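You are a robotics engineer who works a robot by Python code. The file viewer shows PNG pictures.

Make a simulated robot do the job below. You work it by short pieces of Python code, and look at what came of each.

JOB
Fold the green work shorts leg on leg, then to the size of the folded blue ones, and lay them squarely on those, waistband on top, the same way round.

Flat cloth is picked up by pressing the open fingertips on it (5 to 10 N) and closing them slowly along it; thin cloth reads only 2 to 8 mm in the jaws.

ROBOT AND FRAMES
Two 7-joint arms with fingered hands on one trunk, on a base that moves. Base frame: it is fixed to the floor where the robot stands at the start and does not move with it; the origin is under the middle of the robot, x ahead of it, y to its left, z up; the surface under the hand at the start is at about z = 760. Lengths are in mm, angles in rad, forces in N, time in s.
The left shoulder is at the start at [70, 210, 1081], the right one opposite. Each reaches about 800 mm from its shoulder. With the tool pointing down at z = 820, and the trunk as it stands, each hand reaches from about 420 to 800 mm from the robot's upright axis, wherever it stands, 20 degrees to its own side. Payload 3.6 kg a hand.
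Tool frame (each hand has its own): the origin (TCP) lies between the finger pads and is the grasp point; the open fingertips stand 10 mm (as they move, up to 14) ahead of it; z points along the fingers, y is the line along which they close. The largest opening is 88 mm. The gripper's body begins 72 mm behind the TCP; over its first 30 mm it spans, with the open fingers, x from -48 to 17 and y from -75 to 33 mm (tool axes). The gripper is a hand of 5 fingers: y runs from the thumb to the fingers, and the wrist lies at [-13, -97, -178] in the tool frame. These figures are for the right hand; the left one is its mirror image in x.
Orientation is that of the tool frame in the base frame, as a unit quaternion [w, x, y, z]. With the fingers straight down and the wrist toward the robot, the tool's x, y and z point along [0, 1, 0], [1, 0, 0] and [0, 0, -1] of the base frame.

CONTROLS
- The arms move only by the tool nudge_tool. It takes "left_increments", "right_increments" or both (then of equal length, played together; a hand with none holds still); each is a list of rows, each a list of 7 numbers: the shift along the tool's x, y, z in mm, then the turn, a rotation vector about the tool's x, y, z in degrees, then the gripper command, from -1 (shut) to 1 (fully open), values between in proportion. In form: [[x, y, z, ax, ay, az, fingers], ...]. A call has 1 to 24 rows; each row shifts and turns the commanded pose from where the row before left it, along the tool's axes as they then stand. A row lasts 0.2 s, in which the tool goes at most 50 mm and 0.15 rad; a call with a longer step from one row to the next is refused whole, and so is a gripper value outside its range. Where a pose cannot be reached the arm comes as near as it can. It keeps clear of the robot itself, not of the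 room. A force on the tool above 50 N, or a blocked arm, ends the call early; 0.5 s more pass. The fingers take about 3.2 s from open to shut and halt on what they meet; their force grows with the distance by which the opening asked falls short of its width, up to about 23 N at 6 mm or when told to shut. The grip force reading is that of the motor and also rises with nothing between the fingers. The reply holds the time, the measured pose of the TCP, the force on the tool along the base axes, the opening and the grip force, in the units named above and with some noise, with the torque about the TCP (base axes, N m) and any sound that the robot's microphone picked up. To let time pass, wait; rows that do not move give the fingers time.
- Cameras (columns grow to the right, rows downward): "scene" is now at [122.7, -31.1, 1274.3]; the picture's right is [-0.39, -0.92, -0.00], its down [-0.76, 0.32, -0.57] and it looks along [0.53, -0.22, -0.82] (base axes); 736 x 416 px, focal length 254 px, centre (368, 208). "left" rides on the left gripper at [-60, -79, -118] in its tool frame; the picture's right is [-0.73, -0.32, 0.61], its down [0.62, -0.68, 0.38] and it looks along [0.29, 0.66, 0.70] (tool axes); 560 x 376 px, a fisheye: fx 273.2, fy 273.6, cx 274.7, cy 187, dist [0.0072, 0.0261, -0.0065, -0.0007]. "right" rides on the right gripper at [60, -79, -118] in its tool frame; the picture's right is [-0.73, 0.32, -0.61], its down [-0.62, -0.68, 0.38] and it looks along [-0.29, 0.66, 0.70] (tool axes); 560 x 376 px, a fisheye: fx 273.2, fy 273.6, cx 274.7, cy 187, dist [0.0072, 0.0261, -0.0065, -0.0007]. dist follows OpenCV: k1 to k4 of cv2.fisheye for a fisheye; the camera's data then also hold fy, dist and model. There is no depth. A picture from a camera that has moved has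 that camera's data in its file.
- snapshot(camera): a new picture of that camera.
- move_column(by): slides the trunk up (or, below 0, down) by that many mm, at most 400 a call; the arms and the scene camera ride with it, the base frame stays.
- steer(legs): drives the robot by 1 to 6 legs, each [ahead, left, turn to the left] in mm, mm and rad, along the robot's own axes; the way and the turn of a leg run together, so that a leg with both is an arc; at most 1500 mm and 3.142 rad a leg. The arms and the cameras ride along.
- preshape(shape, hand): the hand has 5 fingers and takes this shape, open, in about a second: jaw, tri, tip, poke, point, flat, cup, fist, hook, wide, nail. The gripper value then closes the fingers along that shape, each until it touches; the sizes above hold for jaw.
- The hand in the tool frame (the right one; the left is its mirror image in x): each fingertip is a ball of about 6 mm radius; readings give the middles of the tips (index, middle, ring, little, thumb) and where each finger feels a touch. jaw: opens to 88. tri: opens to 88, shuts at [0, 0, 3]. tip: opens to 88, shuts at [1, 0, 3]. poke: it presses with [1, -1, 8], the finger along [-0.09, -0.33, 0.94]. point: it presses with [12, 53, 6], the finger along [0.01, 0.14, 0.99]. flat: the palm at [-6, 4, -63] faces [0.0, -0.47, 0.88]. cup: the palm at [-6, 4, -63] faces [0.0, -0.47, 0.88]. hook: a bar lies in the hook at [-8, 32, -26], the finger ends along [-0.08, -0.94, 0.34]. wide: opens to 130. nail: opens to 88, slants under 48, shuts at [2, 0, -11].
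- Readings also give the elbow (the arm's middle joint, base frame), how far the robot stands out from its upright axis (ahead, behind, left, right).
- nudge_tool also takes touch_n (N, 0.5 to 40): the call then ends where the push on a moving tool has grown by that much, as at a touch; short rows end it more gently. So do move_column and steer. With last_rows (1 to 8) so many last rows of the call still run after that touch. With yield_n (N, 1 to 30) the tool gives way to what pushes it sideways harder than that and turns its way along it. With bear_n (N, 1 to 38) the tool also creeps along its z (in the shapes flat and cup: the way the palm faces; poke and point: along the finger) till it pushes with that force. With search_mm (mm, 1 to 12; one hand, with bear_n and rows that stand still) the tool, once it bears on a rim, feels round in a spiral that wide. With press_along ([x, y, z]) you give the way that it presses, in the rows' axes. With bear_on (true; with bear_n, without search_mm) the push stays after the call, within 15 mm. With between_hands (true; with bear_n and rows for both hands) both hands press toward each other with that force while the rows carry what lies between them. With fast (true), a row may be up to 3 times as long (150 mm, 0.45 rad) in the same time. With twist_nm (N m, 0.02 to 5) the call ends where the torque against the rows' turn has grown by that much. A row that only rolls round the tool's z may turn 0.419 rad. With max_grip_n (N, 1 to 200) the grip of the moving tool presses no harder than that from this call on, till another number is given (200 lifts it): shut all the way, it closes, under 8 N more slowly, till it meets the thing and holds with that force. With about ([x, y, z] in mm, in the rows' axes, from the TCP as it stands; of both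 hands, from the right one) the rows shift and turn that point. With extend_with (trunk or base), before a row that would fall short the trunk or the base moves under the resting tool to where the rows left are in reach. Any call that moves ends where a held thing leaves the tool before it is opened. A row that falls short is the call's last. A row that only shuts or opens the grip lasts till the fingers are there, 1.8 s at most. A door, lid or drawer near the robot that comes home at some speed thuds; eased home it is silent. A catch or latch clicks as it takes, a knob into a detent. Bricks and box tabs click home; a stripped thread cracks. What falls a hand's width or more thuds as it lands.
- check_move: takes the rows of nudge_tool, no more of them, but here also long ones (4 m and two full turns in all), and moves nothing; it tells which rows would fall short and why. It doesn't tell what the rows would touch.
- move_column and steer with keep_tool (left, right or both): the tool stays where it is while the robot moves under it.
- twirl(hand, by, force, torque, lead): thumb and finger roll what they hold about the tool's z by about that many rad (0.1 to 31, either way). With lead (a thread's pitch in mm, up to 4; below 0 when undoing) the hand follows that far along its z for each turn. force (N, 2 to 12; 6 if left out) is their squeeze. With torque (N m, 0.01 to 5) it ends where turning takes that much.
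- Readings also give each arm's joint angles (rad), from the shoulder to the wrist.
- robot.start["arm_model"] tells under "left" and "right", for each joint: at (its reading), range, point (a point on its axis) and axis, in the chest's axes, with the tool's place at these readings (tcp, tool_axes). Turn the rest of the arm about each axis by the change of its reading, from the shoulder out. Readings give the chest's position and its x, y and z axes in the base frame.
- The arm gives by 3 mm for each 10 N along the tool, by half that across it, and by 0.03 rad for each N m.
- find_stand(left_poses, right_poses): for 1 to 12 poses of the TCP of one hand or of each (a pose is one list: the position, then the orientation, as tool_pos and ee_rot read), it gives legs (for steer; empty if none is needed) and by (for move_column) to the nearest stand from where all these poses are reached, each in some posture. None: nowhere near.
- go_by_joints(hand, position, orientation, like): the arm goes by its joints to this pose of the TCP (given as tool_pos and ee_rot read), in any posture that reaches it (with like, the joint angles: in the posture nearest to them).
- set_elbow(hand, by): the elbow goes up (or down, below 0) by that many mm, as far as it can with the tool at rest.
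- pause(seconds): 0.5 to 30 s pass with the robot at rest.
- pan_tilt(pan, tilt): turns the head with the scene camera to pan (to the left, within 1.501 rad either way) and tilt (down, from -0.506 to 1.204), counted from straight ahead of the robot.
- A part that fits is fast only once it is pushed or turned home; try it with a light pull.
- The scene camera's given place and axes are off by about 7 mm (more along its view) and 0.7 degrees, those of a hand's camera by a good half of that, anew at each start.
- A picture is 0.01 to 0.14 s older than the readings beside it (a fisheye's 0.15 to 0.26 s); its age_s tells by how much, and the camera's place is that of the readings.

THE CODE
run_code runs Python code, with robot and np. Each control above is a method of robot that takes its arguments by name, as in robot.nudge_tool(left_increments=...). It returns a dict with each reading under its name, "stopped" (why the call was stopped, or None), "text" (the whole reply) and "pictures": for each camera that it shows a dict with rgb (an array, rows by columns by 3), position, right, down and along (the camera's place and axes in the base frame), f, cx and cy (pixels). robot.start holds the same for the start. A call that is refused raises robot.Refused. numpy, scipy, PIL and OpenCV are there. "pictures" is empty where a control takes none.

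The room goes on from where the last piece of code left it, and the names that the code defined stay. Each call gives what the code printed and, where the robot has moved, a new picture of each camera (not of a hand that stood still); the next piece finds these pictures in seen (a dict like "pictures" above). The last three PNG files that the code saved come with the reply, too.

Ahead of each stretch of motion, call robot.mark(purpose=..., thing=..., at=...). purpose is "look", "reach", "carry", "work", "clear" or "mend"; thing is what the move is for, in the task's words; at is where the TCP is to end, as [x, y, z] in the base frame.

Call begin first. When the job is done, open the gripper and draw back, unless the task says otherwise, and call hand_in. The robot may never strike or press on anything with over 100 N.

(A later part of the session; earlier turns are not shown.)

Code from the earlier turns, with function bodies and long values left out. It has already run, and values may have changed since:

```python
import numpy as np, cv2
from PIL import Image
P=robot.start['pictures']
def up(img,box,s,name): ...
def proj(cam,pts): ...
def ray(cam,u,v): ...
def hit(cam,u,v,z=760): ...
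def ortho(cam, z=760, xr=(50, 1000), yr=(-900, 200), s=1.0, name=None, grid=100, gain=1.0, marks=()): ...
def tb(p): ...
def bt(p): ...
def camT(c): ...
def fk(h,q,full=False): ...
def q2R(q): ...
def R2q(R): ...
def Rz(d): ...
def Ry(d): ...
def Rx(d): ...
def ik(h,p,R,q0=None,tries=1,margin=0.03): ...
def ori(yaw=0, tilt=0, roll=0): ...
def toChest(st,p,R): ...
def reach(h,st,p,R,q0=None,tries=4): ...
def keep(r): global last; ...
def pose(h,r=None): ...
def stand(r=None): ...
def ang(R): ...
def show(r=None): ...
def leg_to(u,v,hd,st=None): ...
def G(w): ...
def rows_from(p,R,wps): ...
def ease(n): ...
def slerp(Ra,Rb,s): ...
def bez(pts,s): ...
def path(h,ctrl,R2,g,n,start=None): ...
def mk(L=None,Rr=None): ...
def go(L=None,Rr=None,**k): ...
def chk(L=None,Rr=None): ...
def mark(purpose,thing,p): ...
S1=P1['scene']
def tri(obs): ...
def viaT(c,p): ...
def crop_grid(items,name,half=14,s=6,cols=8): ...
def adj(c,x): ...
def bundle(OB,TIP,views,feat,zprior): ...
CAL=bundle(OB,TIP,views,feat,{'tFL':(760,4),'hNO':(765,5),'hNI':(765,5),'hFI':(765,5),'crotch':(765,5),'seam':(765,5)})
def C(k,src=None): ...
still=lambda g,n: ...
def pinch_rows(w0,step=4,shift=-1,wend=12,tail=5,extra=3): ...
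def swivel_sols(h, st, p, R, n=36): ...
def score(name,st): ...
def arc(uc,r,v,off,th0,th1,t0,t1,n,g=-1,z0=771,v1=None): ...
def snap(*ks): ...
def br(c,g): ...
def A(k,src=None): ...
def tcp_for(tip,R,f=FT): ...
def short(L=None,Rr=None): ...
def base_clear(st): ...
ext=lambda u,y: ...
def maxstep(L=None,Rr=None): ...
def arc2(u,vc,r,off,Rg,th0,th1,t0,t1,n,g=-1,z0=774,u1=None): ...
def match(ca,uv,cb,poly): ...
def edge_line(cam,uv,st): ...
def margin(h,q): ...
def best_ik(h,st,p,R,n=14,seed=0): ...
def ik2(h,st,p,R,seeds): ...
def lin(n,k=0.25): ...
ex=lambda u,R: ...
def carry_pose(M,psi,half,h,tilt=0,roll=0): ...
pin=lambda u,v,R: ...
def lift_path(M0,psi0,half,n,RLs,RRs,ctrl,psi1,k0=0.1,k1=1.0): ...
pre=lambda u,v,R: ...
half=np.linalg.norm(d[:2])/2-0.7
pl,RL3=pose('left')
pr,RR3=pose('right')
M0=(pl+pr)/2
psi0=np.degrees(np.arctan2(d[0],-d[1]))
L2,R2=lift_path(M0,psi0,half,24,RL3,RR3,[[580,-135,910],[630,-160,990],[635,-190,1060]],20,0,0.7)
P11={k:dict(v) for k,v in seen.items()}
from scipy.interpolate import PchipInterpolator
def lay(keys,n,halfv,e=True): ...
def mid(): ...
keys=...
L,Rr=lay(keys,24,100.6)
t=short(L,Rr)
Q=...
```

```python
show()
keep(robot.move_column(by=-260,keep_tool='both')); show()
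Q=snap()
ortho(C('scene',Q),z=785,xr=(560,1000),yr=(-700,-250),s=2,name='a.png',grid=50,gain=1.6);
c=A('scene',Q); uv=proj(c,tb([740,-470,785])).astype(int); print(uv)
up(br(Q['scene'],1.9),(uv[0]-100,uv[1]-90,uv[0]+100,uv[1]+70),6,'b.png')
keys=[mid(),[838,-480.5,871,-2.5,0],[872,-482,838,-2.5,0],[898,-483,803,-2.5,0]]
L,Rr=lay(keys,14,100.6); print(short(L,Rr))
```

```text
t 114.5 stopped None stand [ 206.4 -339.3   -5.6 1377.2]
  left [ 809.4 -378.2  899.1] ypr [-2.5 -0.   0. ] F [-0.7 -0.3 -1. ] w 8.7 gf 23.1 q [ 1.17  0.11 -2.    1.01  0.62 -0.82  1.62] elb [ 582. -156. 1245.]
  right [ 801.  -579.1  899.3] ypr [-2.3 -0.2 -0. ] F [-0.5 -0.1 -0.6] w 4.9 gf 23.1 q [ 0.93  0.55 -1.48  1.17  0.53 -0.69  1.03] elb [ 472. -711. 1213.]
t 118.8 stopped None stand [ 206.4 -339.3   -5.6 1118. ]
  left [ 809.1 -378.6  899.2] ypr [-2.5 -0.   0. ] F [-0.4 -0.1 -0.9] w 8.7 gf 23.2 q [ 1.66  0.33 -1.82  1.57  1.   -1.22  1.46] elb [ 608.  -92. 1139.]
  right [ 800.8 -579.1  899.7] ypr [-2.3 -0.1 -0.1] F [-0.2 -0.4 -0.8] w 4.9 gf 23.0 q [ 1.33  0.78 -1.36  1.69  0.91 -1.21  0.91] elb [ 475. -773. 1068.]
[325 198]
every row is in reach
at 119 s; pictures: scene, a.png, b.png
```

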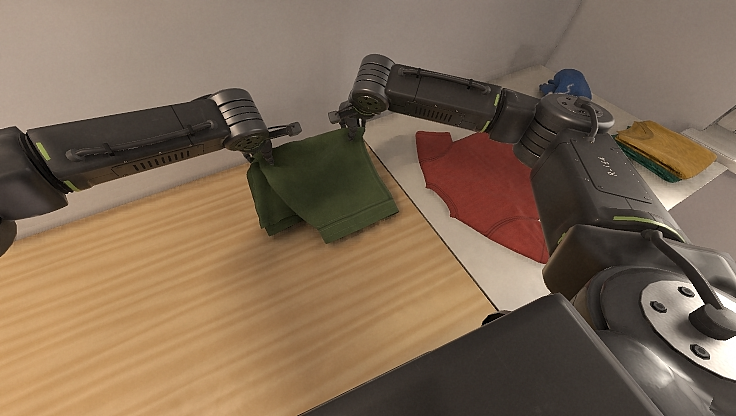

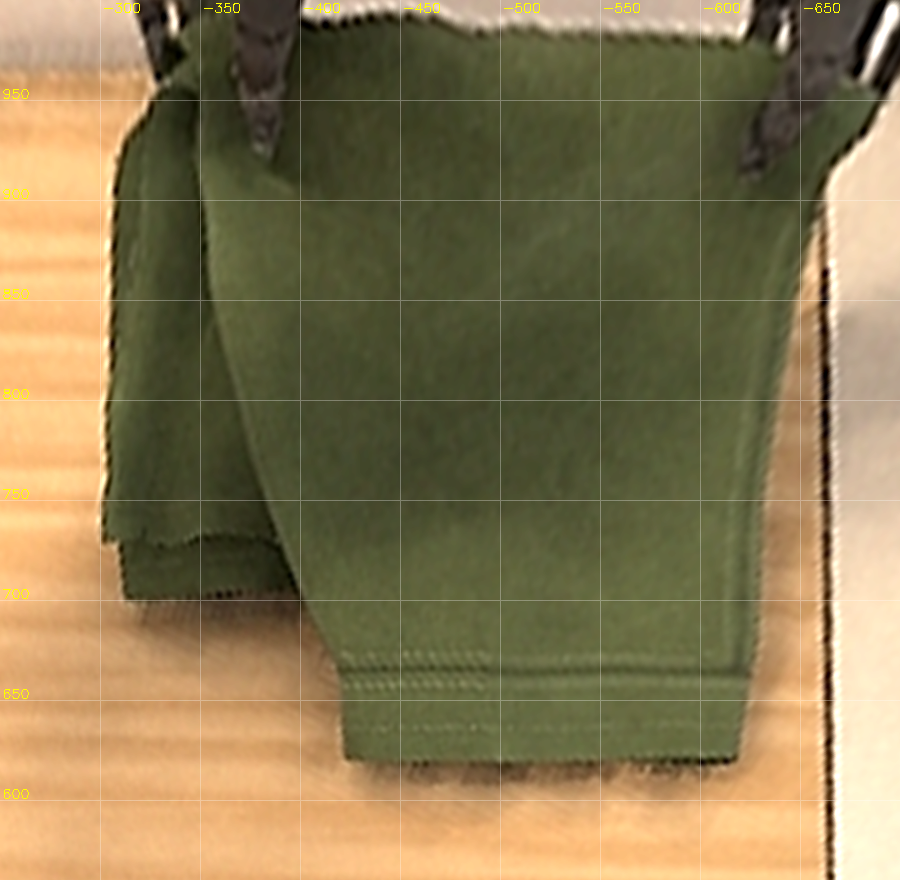

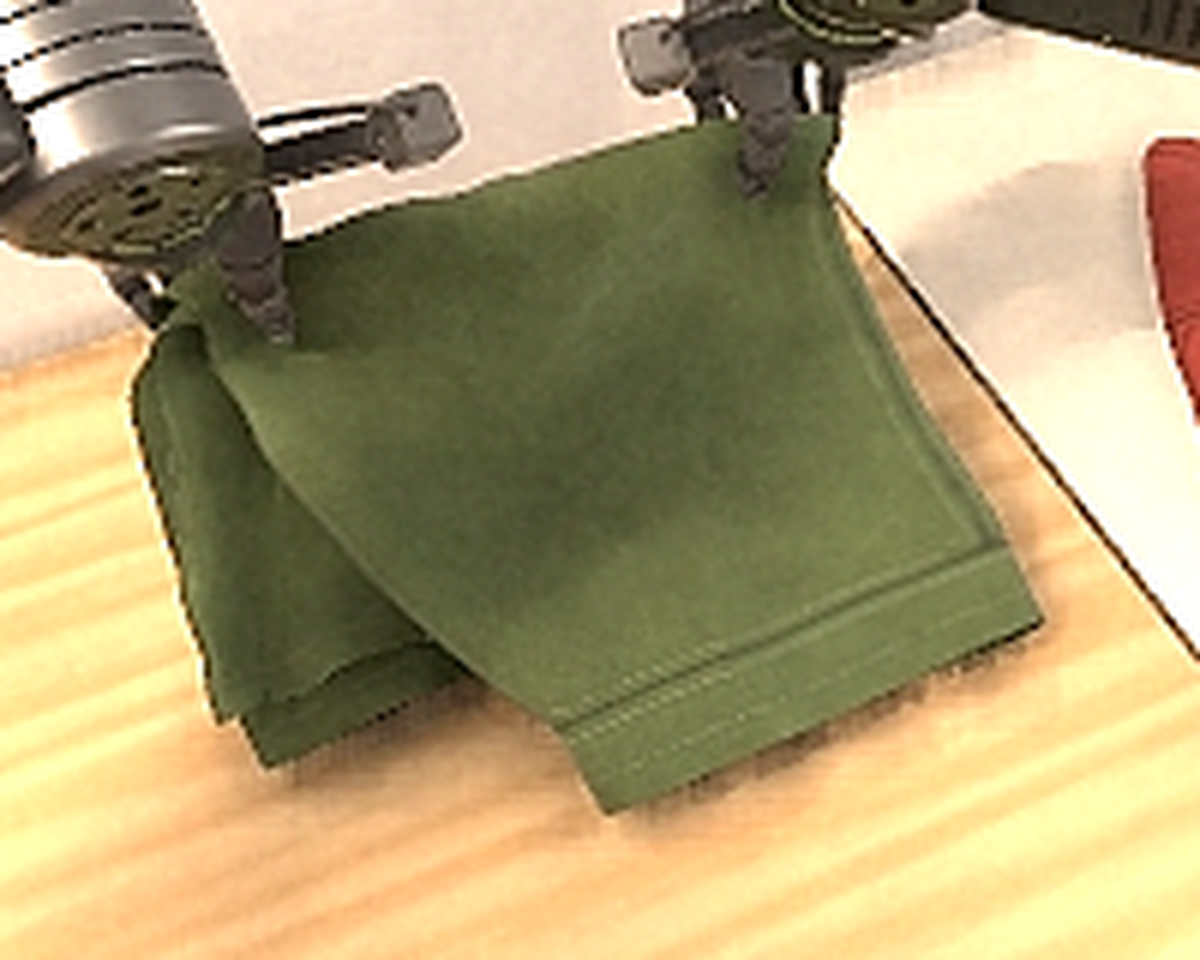

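```python
keys=[mid(),[840,-479.5,871,-2.5,0],[875,-480.5,838,-2.5,0],[899,-481,804,-2.5,0]]
L,Rr=lay(keys,14,100.6); t=short(L,Rr); print(t)
if 'short' not in t:
    r=go(L,Rr); Q=snap()
    ortho(C('scene',Q),z=792,xr=(600,1020),yr=(-700,-250),s=2,name='a.png',grid=50,gain=1.6);
    up(br(Q['scene'],1.9),(225,108,425,268),6,'b.png')
    Image.fromarray(np.hstack([br(Q['left'],2.6),br(Q['right'],1.9)])).resize((1680,564)).save('c.png')
```

```text
every row is in reach
t 122.1 stopped None stand [ 206.4 -339.3   -5.6 1118.2]
  left [ 903.5 -380.5  804.9] ypr [-2.6 -0.   0. ] F [-1.9 -0.2  1.2] w 8.4 gf 23.0 q [ 1.42  0.1  -1.8   0.88  1.01 -0.92  1.13] elb [ 606. -164. 1066.]
  right [ 894.  -581.8  805.8] ypr [-2.8  0.3  0.3] F [-1.6 -0.2  3. ] w 4.9 gf 23.1 q [ 1.23  0.47 -1.37  1.04  0.9  -0.9   0.67] elb [ 523. -694. 1027.]
at 122 s; pictures: scene, right, left, a.png, b.png, c.png
```

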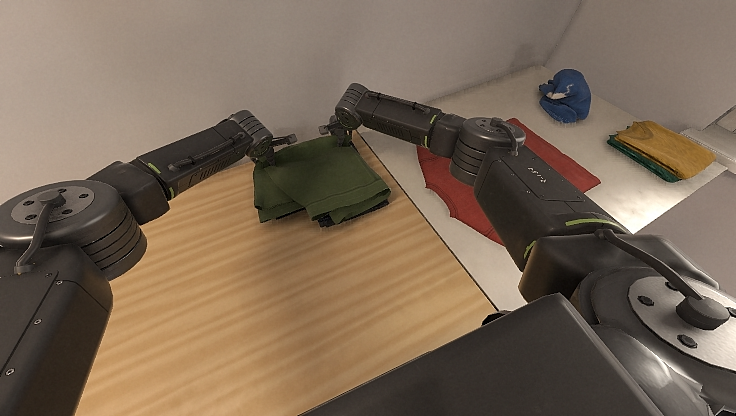

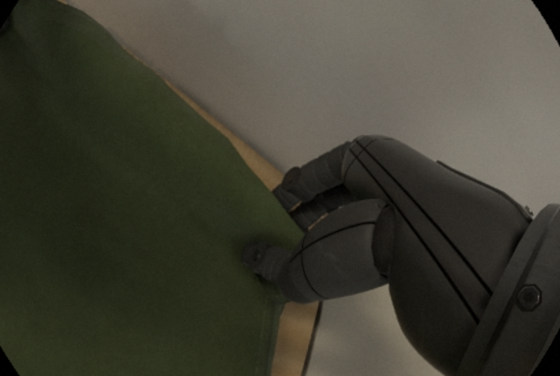

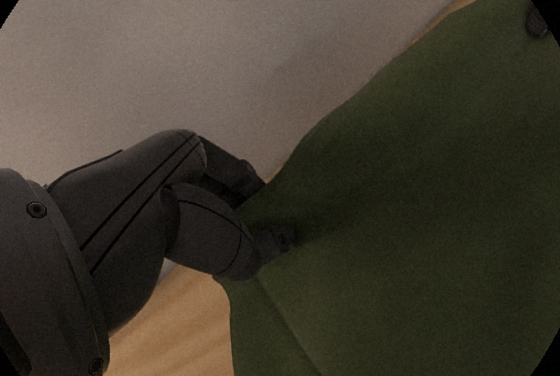

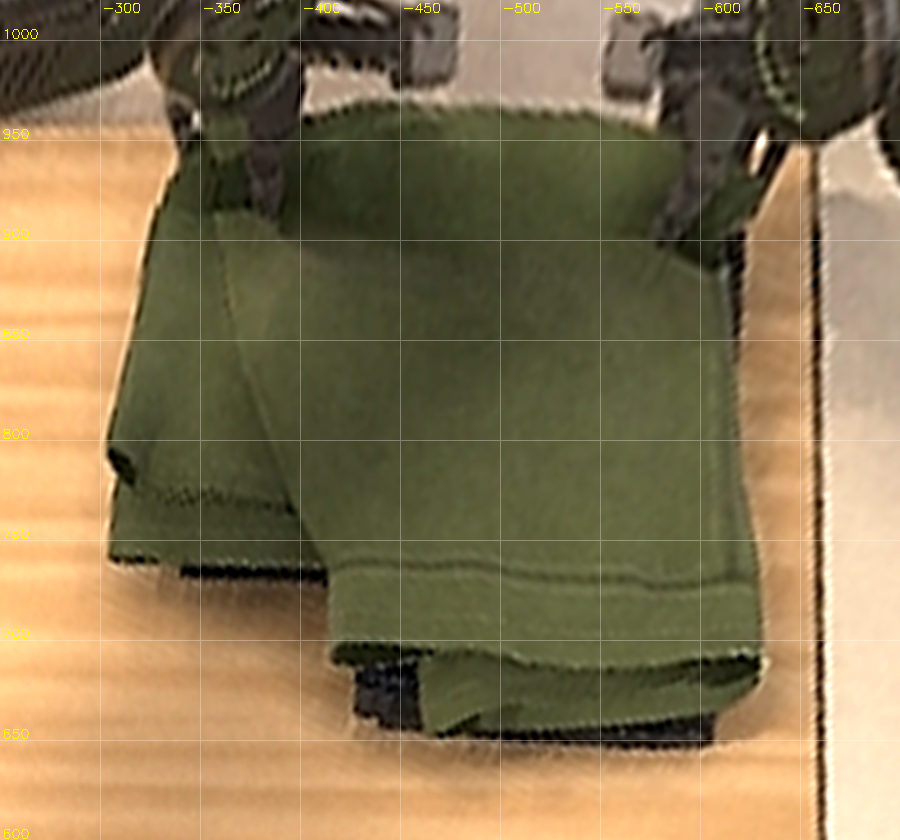

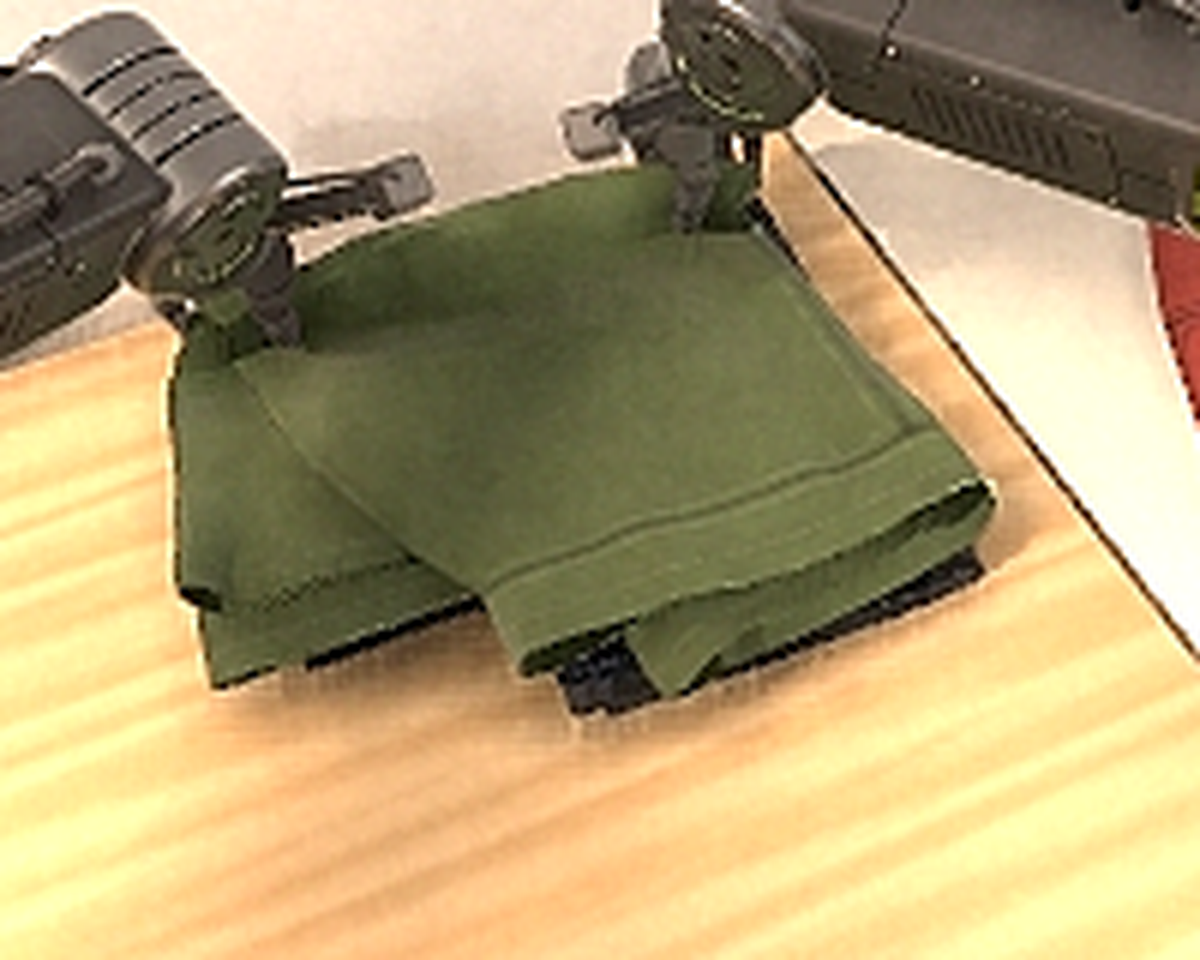

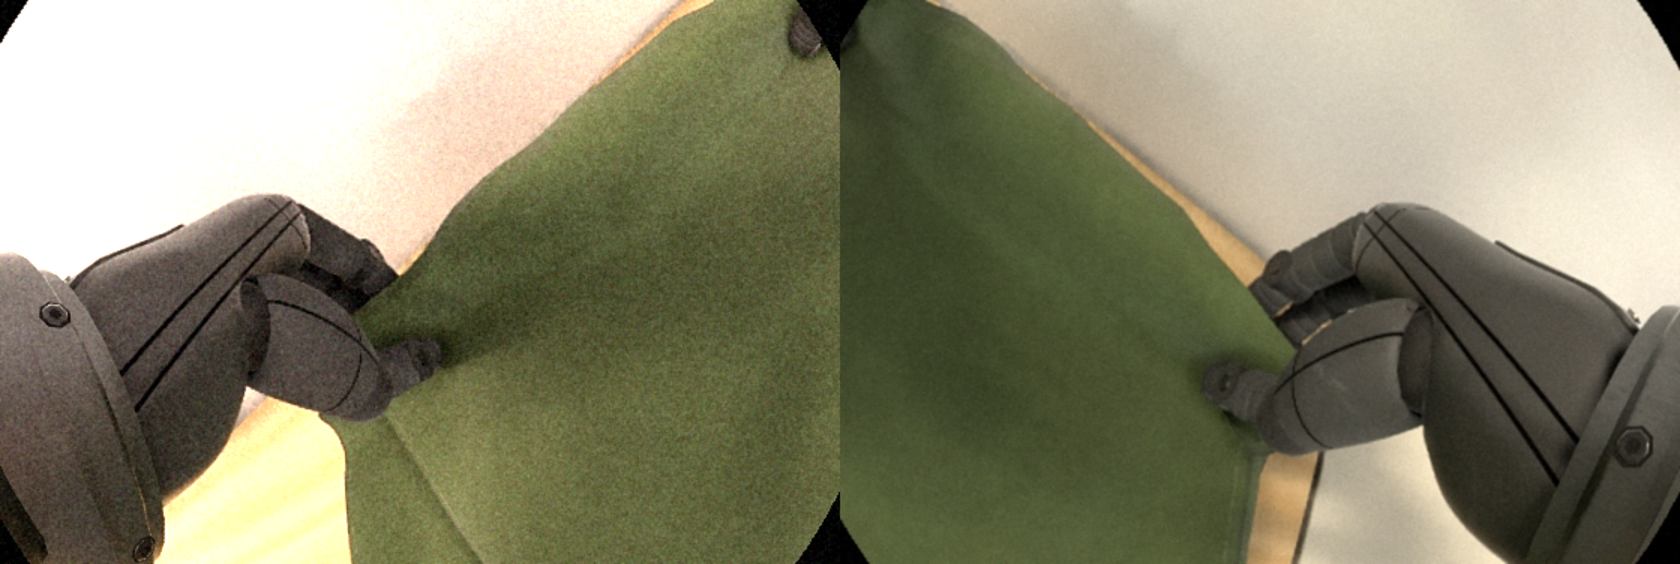

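```python
mark('clear','folded green shorts',[880,-581,880])
pl,Rl=pose('left'); pr,Rr_=pose('right')
seq=[([1,0,5],-1),([6,0,7],G(18)),([10,0,8],G(30)),([12,0,9],G(40)),([12,0,9],G(40)),([13,0,11],G(40)),([15,0,19],G(40)),([17,0,30],G(40)),([17,0,44],G(40)),([12,0,58],G(40)),([3,0,70],G(40)),([-4,0,76],G(40))]
L=[(pl+np.array(d,float),Rl,g) for d,g in seq]; Rr=[(pr+np.array(d,float),Rr_,g) for d,g in seq]
t=short(L,Rr); print(t)
if 'short' not in t:
    r=go(L,Rr); Q=snap()
    ortho(C('scene',Q),z=797,xr=(600,1020),yr=(-700,-250),s=2,name='a.png',grid=50,gain=1.6);
    up(br(Q['scene'],1.9),(225,108,425,268),6,'b.png')
    Image.fromarray(np.hstack([br(Q['left'],2.6),br(Q['right'],1.9)])).resize((1680,564)).save('c.png')
```

```text
every row is in reach
t 124.9 stopped None stand [ 206.4 -339.3   -5.6 1117.2]
  left [ 899.8 -380.   879.8] ypr [-2.4  0.2  0. ] F [ 0.3  0.4 -0.6] w 36.5 gf 0.0 q [ 1.57  0.17 -1.78  1.04  1.08 -1.04  1.14] elb [ 612. -144. 1111.]
  right [ 891.3 -581.   879.6] ypr [-2.7  0.2  0.3] F [ 0.  -0.3  0.1] w 40.3 gf 0.0 q [ 1.34  0.52 -1.35  1.17  0.96 -1.05  0.68] elb [ 523. -711. 1061.]
at 125 s; pictures: scene, right, left, a.png, b.png, c.png
```

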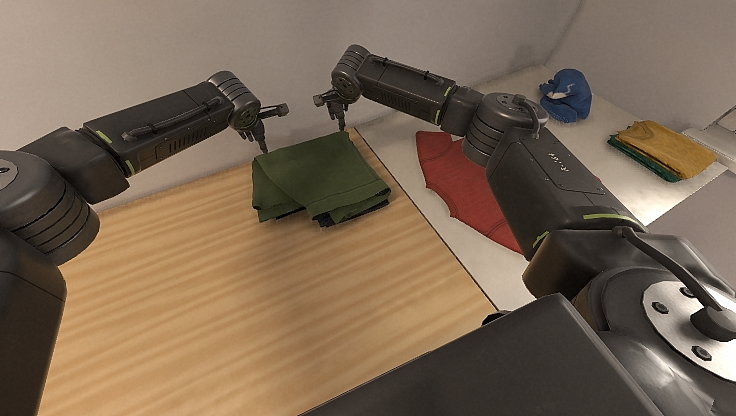

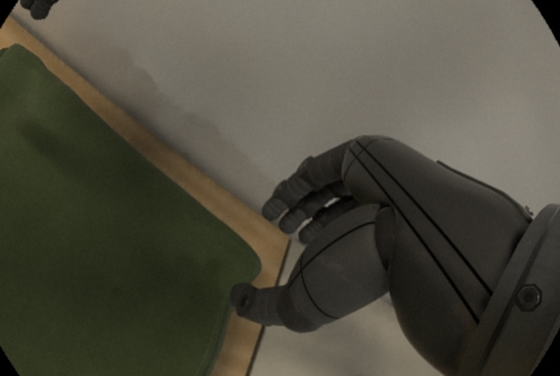

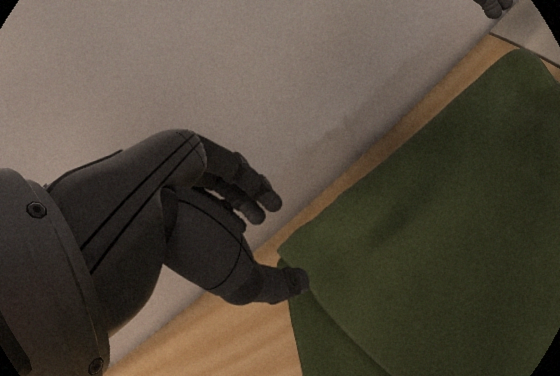

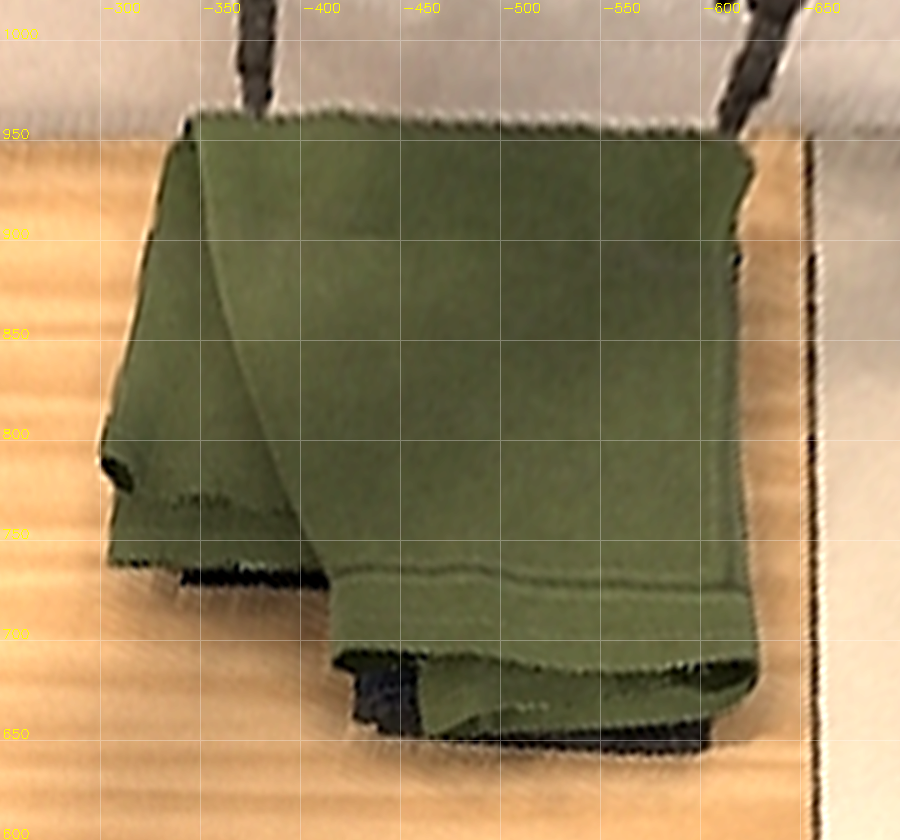

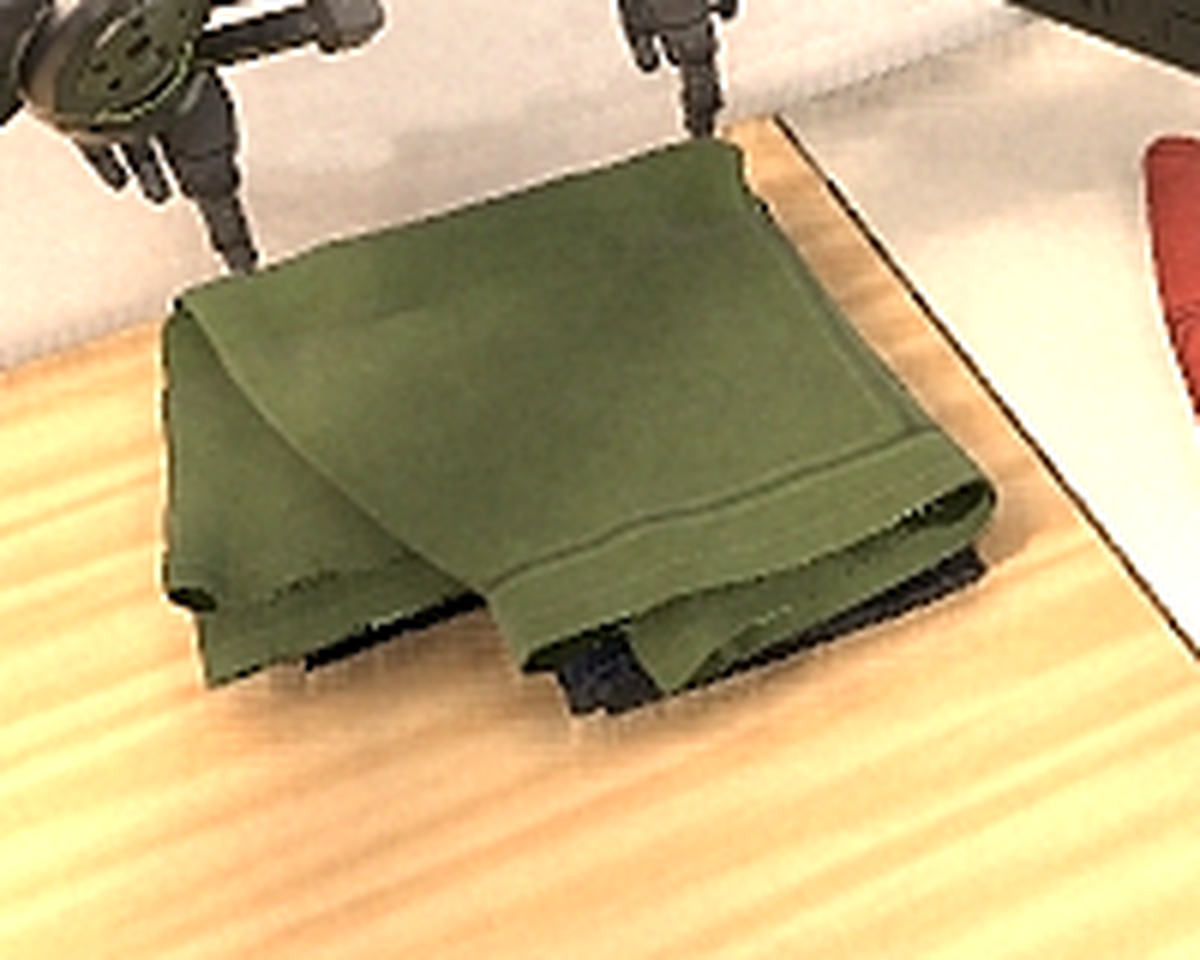

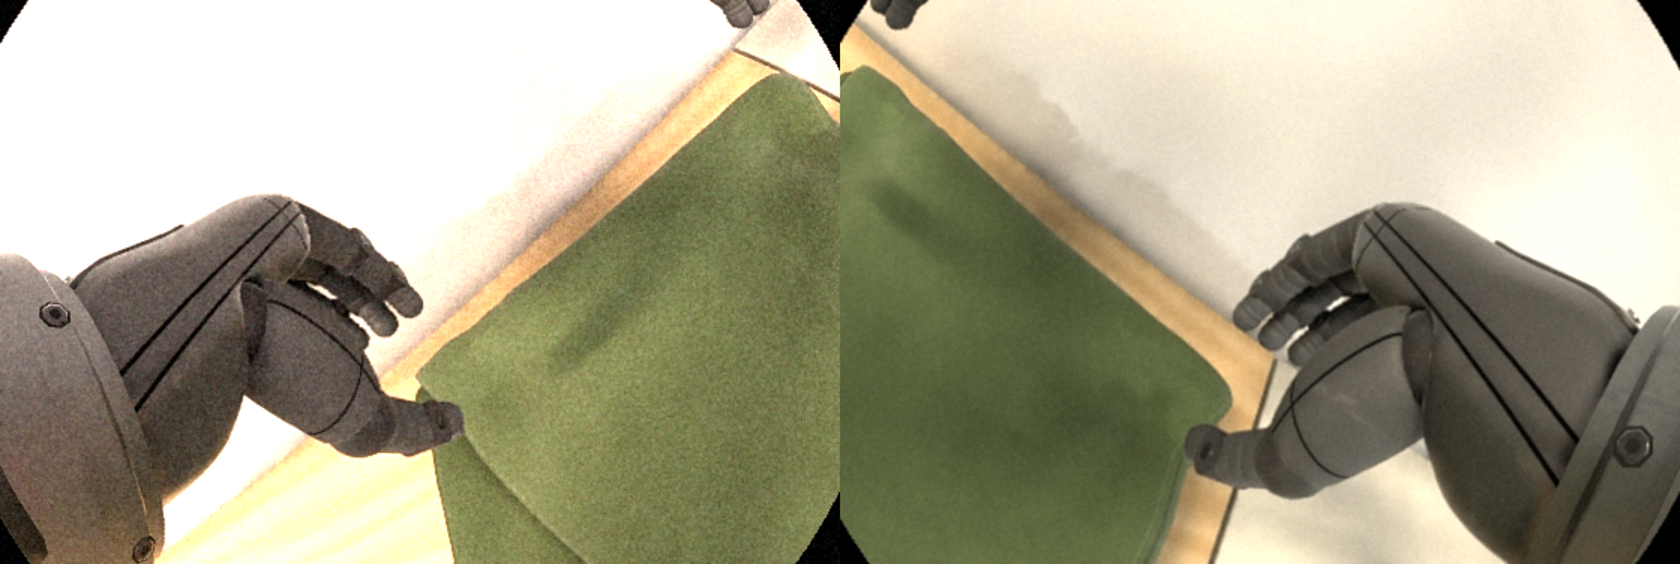

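```python
P12={k:dict(v) for k,v in seen.items()}
mark('clear','folded green shorts',[590,-630,960])
L=path('left',[[820,-360,965],[590,-290,960]],ori(-12,12),1,14); Rr=path('right',[[820,-590,965],[590,-630,960]],ori(12,12),1,14)
t=short(L,Rr); print(t,maxstep(L,Rr))
if 'short' in t:
    L=path('left',[[820,-360,965],[640,-290,950]],ori(-10,5),1,14); Rr=path('right',[[820,-590,965],[660,-630,950]],ori(10,5),1,14)
    t=short(L,Rr); print(t,maxstep(L,Rr))
if 'short' not in t:
    r=go(L,Rr); Q=snap()
    blue=[[951,-352],[947,-626],[675,-616],[672,-423],[752,-410],[752,-330],[760,-313],[915,-328]]
    def ov(c,z,g):
        im=ortho(c,z=z,xr=(610,1000),yr=(-680,-270),s=1.3,grid=50,gain=g)
        pts=np.array([[(-270-v)*1.3,(1000-u)*1.3] for u,v in blue]).astype(np.int32); cv2.polylines(im,[pts],True,(255,60,60),1); return im
    ims=[ov(C('scene',Q),800,1.6),ov(C('left',Q),800,2.5),ov(C('right',Q),800,1.9),ov(C('scene',P12),810,1.6),ov(C('left',P12),810,2.5),ov(C('right',P12),810,1.9)]
    Image.fromarray(np.vstack([np.hstack(ims[:3]),np.hstack(ims[3:])])).save('a.png')
    Image.fromarray(np.hstack([br(Q['left'],2.4),br(Q['right'],1.8)])).resize((1680,564)).save('c.png')
```

```text
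left hand would fall short: row 13, 14 (row 13: joint 4 at its end (1 is at the shoulder); short by 25.0 mm and 0.017 rad; the last pose is in reach with the trunk moved  | right hand would fall short: row 14 (row 14: joint 4 at its end (1 is at the shoulder); short by 14.0 mm and 0.017 rad; the last pose is in reach with the trunk moved by  [(14, 32.9, 0.024), (14, 31.6, 0.03)]
every row is in reach [(14, 27.2, 0.014), (14, 23.4, 0.021)]
t 128.8 stopped None stand [ 206.4 -339.3   -5.6 1116.7]
  left [ 640.3 -289.7  950.7] ypr [-9.9  4.9  0.1] F [ 0.8 -0.  -0.1] w 81.3 gf 0.2 q [ 2.11  0.67 -2.1   2.46  0.94 -1.26  1.86] elb [ 546.   11. 1236.]
  right [ 659.6 -630.7  950.9] ypr [10.   4.8  0.1] F [ 0.4 -0.   0.2] w 83.2 gf 0.0 q [ 1.31  1.34 -1.27  2.27  1.08 -1.08  0.76] elb [ 331. -855. 1100.]
at 129 s; pictures: scene, right, left, a.png, c.png
```

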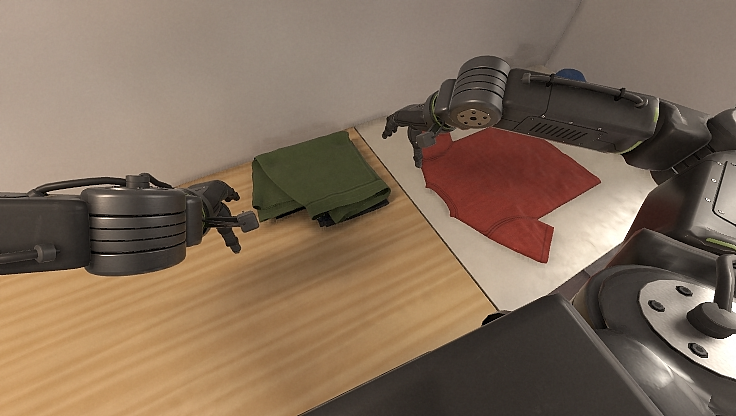

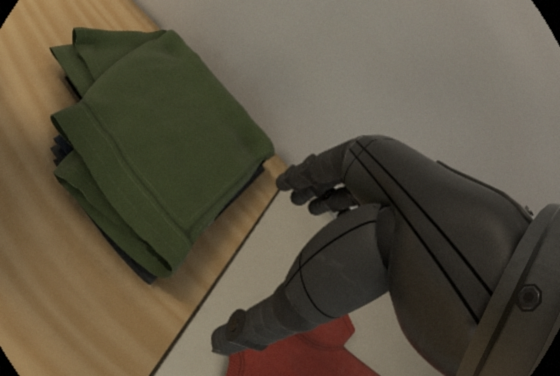

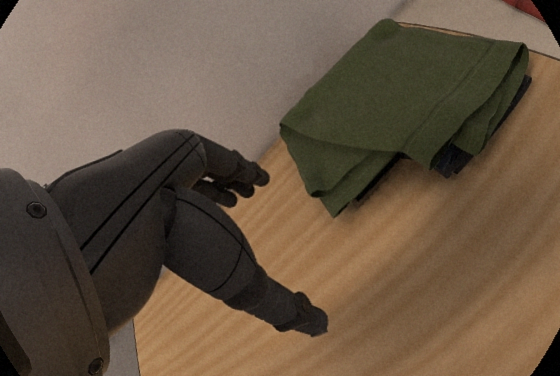

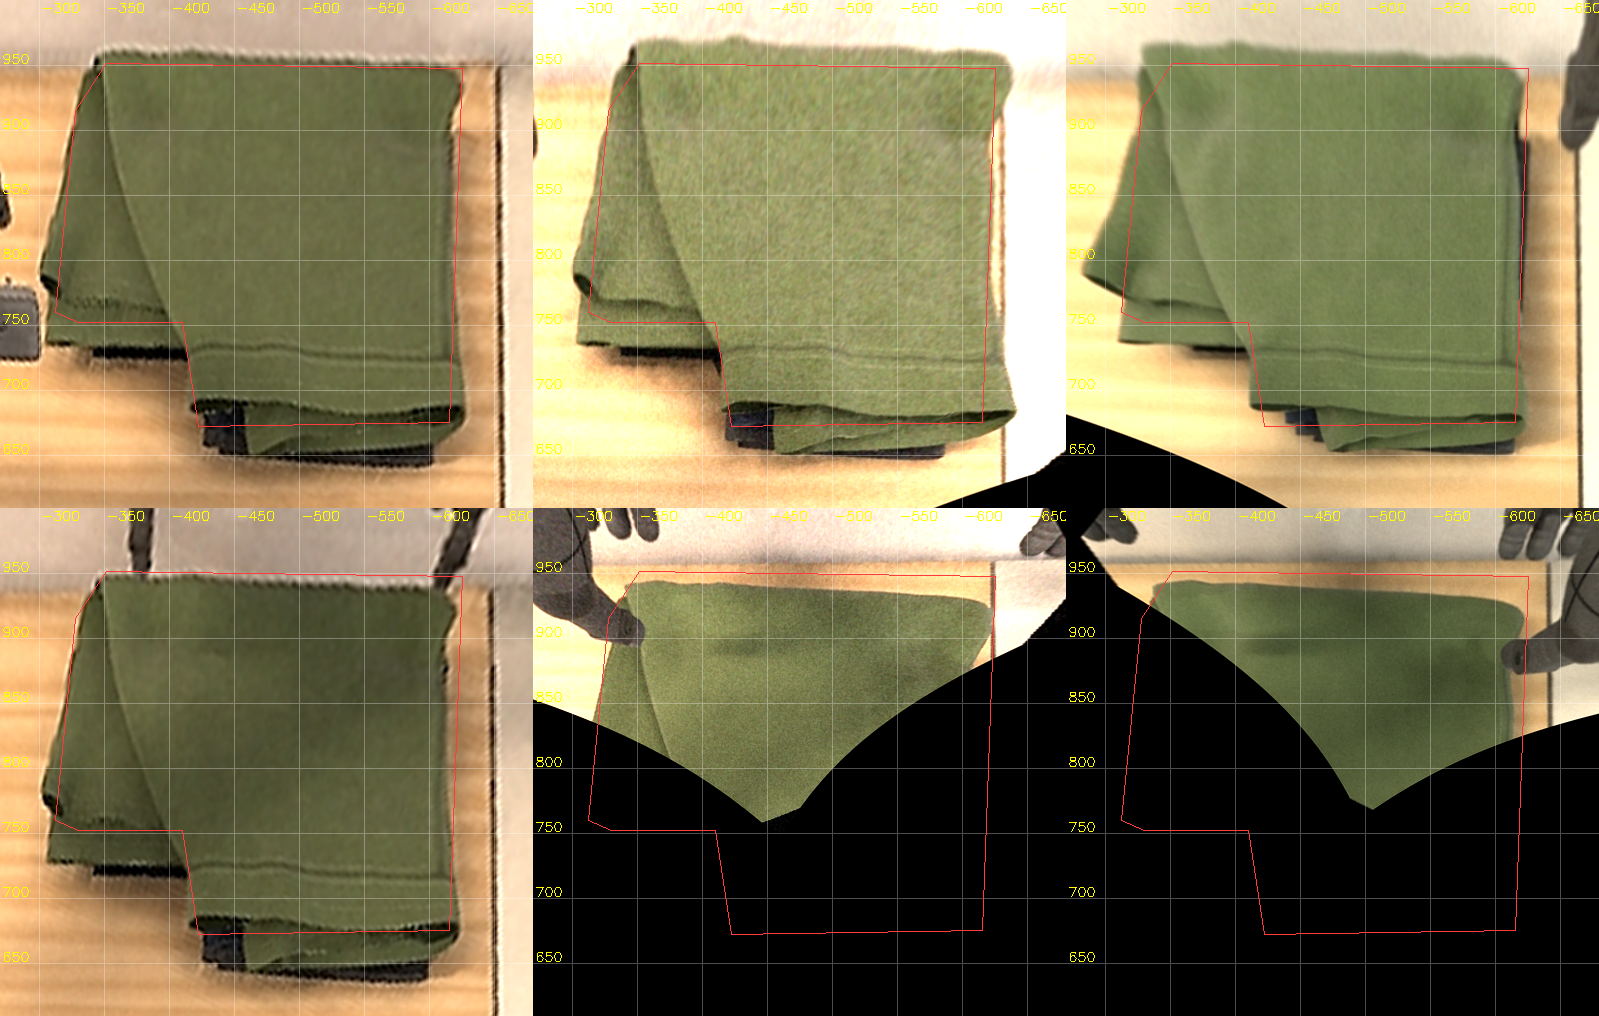

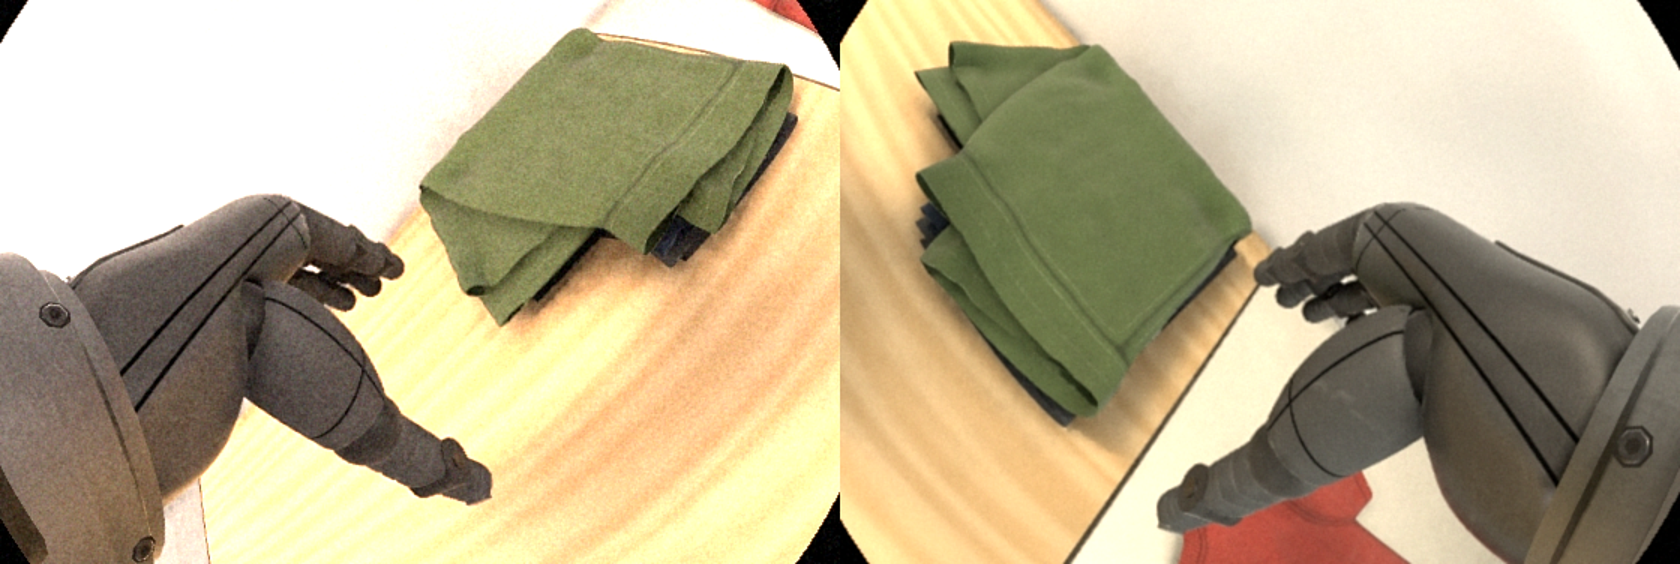

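```python
a=seen['scene']['rgb'].astype(float)
keep(robot.pause(seconds=2)); Q=snap()
def gm(im): im=im.astype(float); return (im[...,1]>im[...,0]*1.05)&(im[...,1]>im[...,2]*1.2)
m0=gm(a)[110:240,240:400]; m1=gm(Q['scene']['rgb'])[110:240,240:400]; print('green px',m0.sum(),m1.sum(),'centre shift px',(np.argwhere(m1).mean(0)-np.argwhere(m0).mean(0)).round(2))
print('outer hem corner',tri([(A('left',Q),(334,217)),(A('right',Q),(51,48))]))
print('inner hem corner',tri([(A('left',Q),(313,196)),(A('right',Q),(73,29))]))
print('top band corner',tri([(A('left',Q),(431,168)),(A('right',Q),(51,116))]))
print('fold left',tri([(A('left',Q),(280,124)),(A('right',Q),(171,30))]))
o=lambda c,yr: ortho(camT(adj(c,CAL['scene'])),z=765,xr=(350,1000),yr=yr,s=0.8,grid=100,gain=1.2)
Image.fromarray(np.vstack([np.hstack([o(P['scene'],(200,900)),o(P11['scene'],(200,900))]),np.hstack([o(S1,(-1300,-600)),o(Q['scene'],(-1300,-600))])])).save('a.png')
```

```text
green px 242 219 centre shift px [1.32 5.79]
outer hem corner (array([ 743.6, -303.4,  791.1]), [array([-0.7, -0.6]), array([-0.6,  0.6])])
inner hem corner (array([ 772.6, -304. ,  814.6]), [array([-1.3, -1.1]), array([-1.1,  1.1])])
top band corner (array([ 683.9, -416.1,  803.8]), [array([-1.4, -1.1]), array([-1.2,  1.3])])
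fold left (array([ 937.6, -345.4,  814.8]), [array([-0.3, -0.2]), array([-0.2,  0.2])])
at 133 s; pictures: scene, a.png
```

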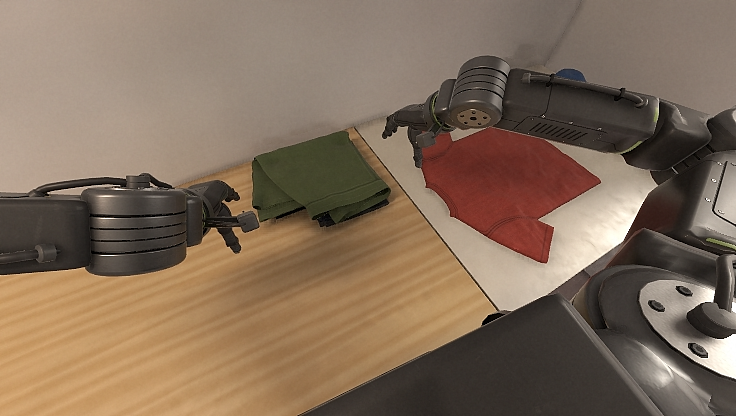

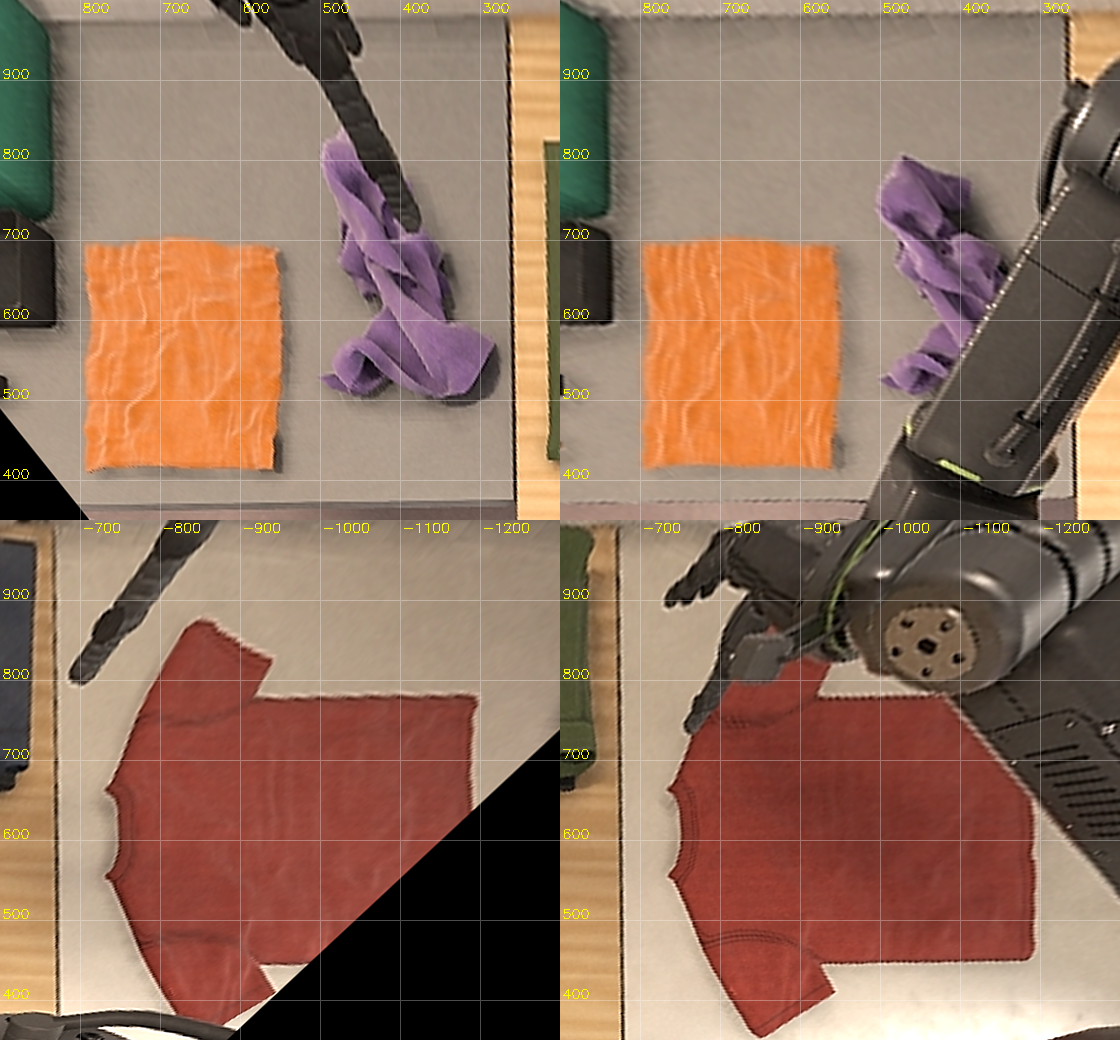

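```python
g=lambda im: cv2.GaussianBlur(im[120:235,260:398].astype(np.float32).mean(2),(0,0),0.8)
A0,A1=g(a),g(Q['scene']['rgb'])
print('shift px',np.round(cv2.phaseCorrelate(A0,A1)[0],2),'mean/max grey diff',np.abs(A0-A1).mean().round(2),np.abs(A0-A1).max().round(1))
show()
```

```text
shift px [-0.01 -0.01] mean/max grey diff 0.77 9.6
t 132.8 stopped None stand [ 206.4 -339.3   -5.6 1116.7]
  left [ 640.2 -289.8  950.3] ypr [-9.9  4.9  0.1] F [ 0.5  0.3 -0.5] w 81.3 gf 0.1 q [ 2.11  0.67 -2.1   2.46  0.94 -1.26  1.86] elb [ 546.   11. 1235.]
  right [ 659.6 -630.7  950.9] ypr [10.   4.8  0.1] F [ 0.3 -0.1  0.1] w 83.2 gf 0.0 q [ 1.31  1.34 -1.27  2.27  1.08 -1.08  0.76] elb [ 331. -855. 1100.]
at 133 s; pictures: none, as the robot has not moved
```

Request:
hand_in()

```text
Handed in.
```

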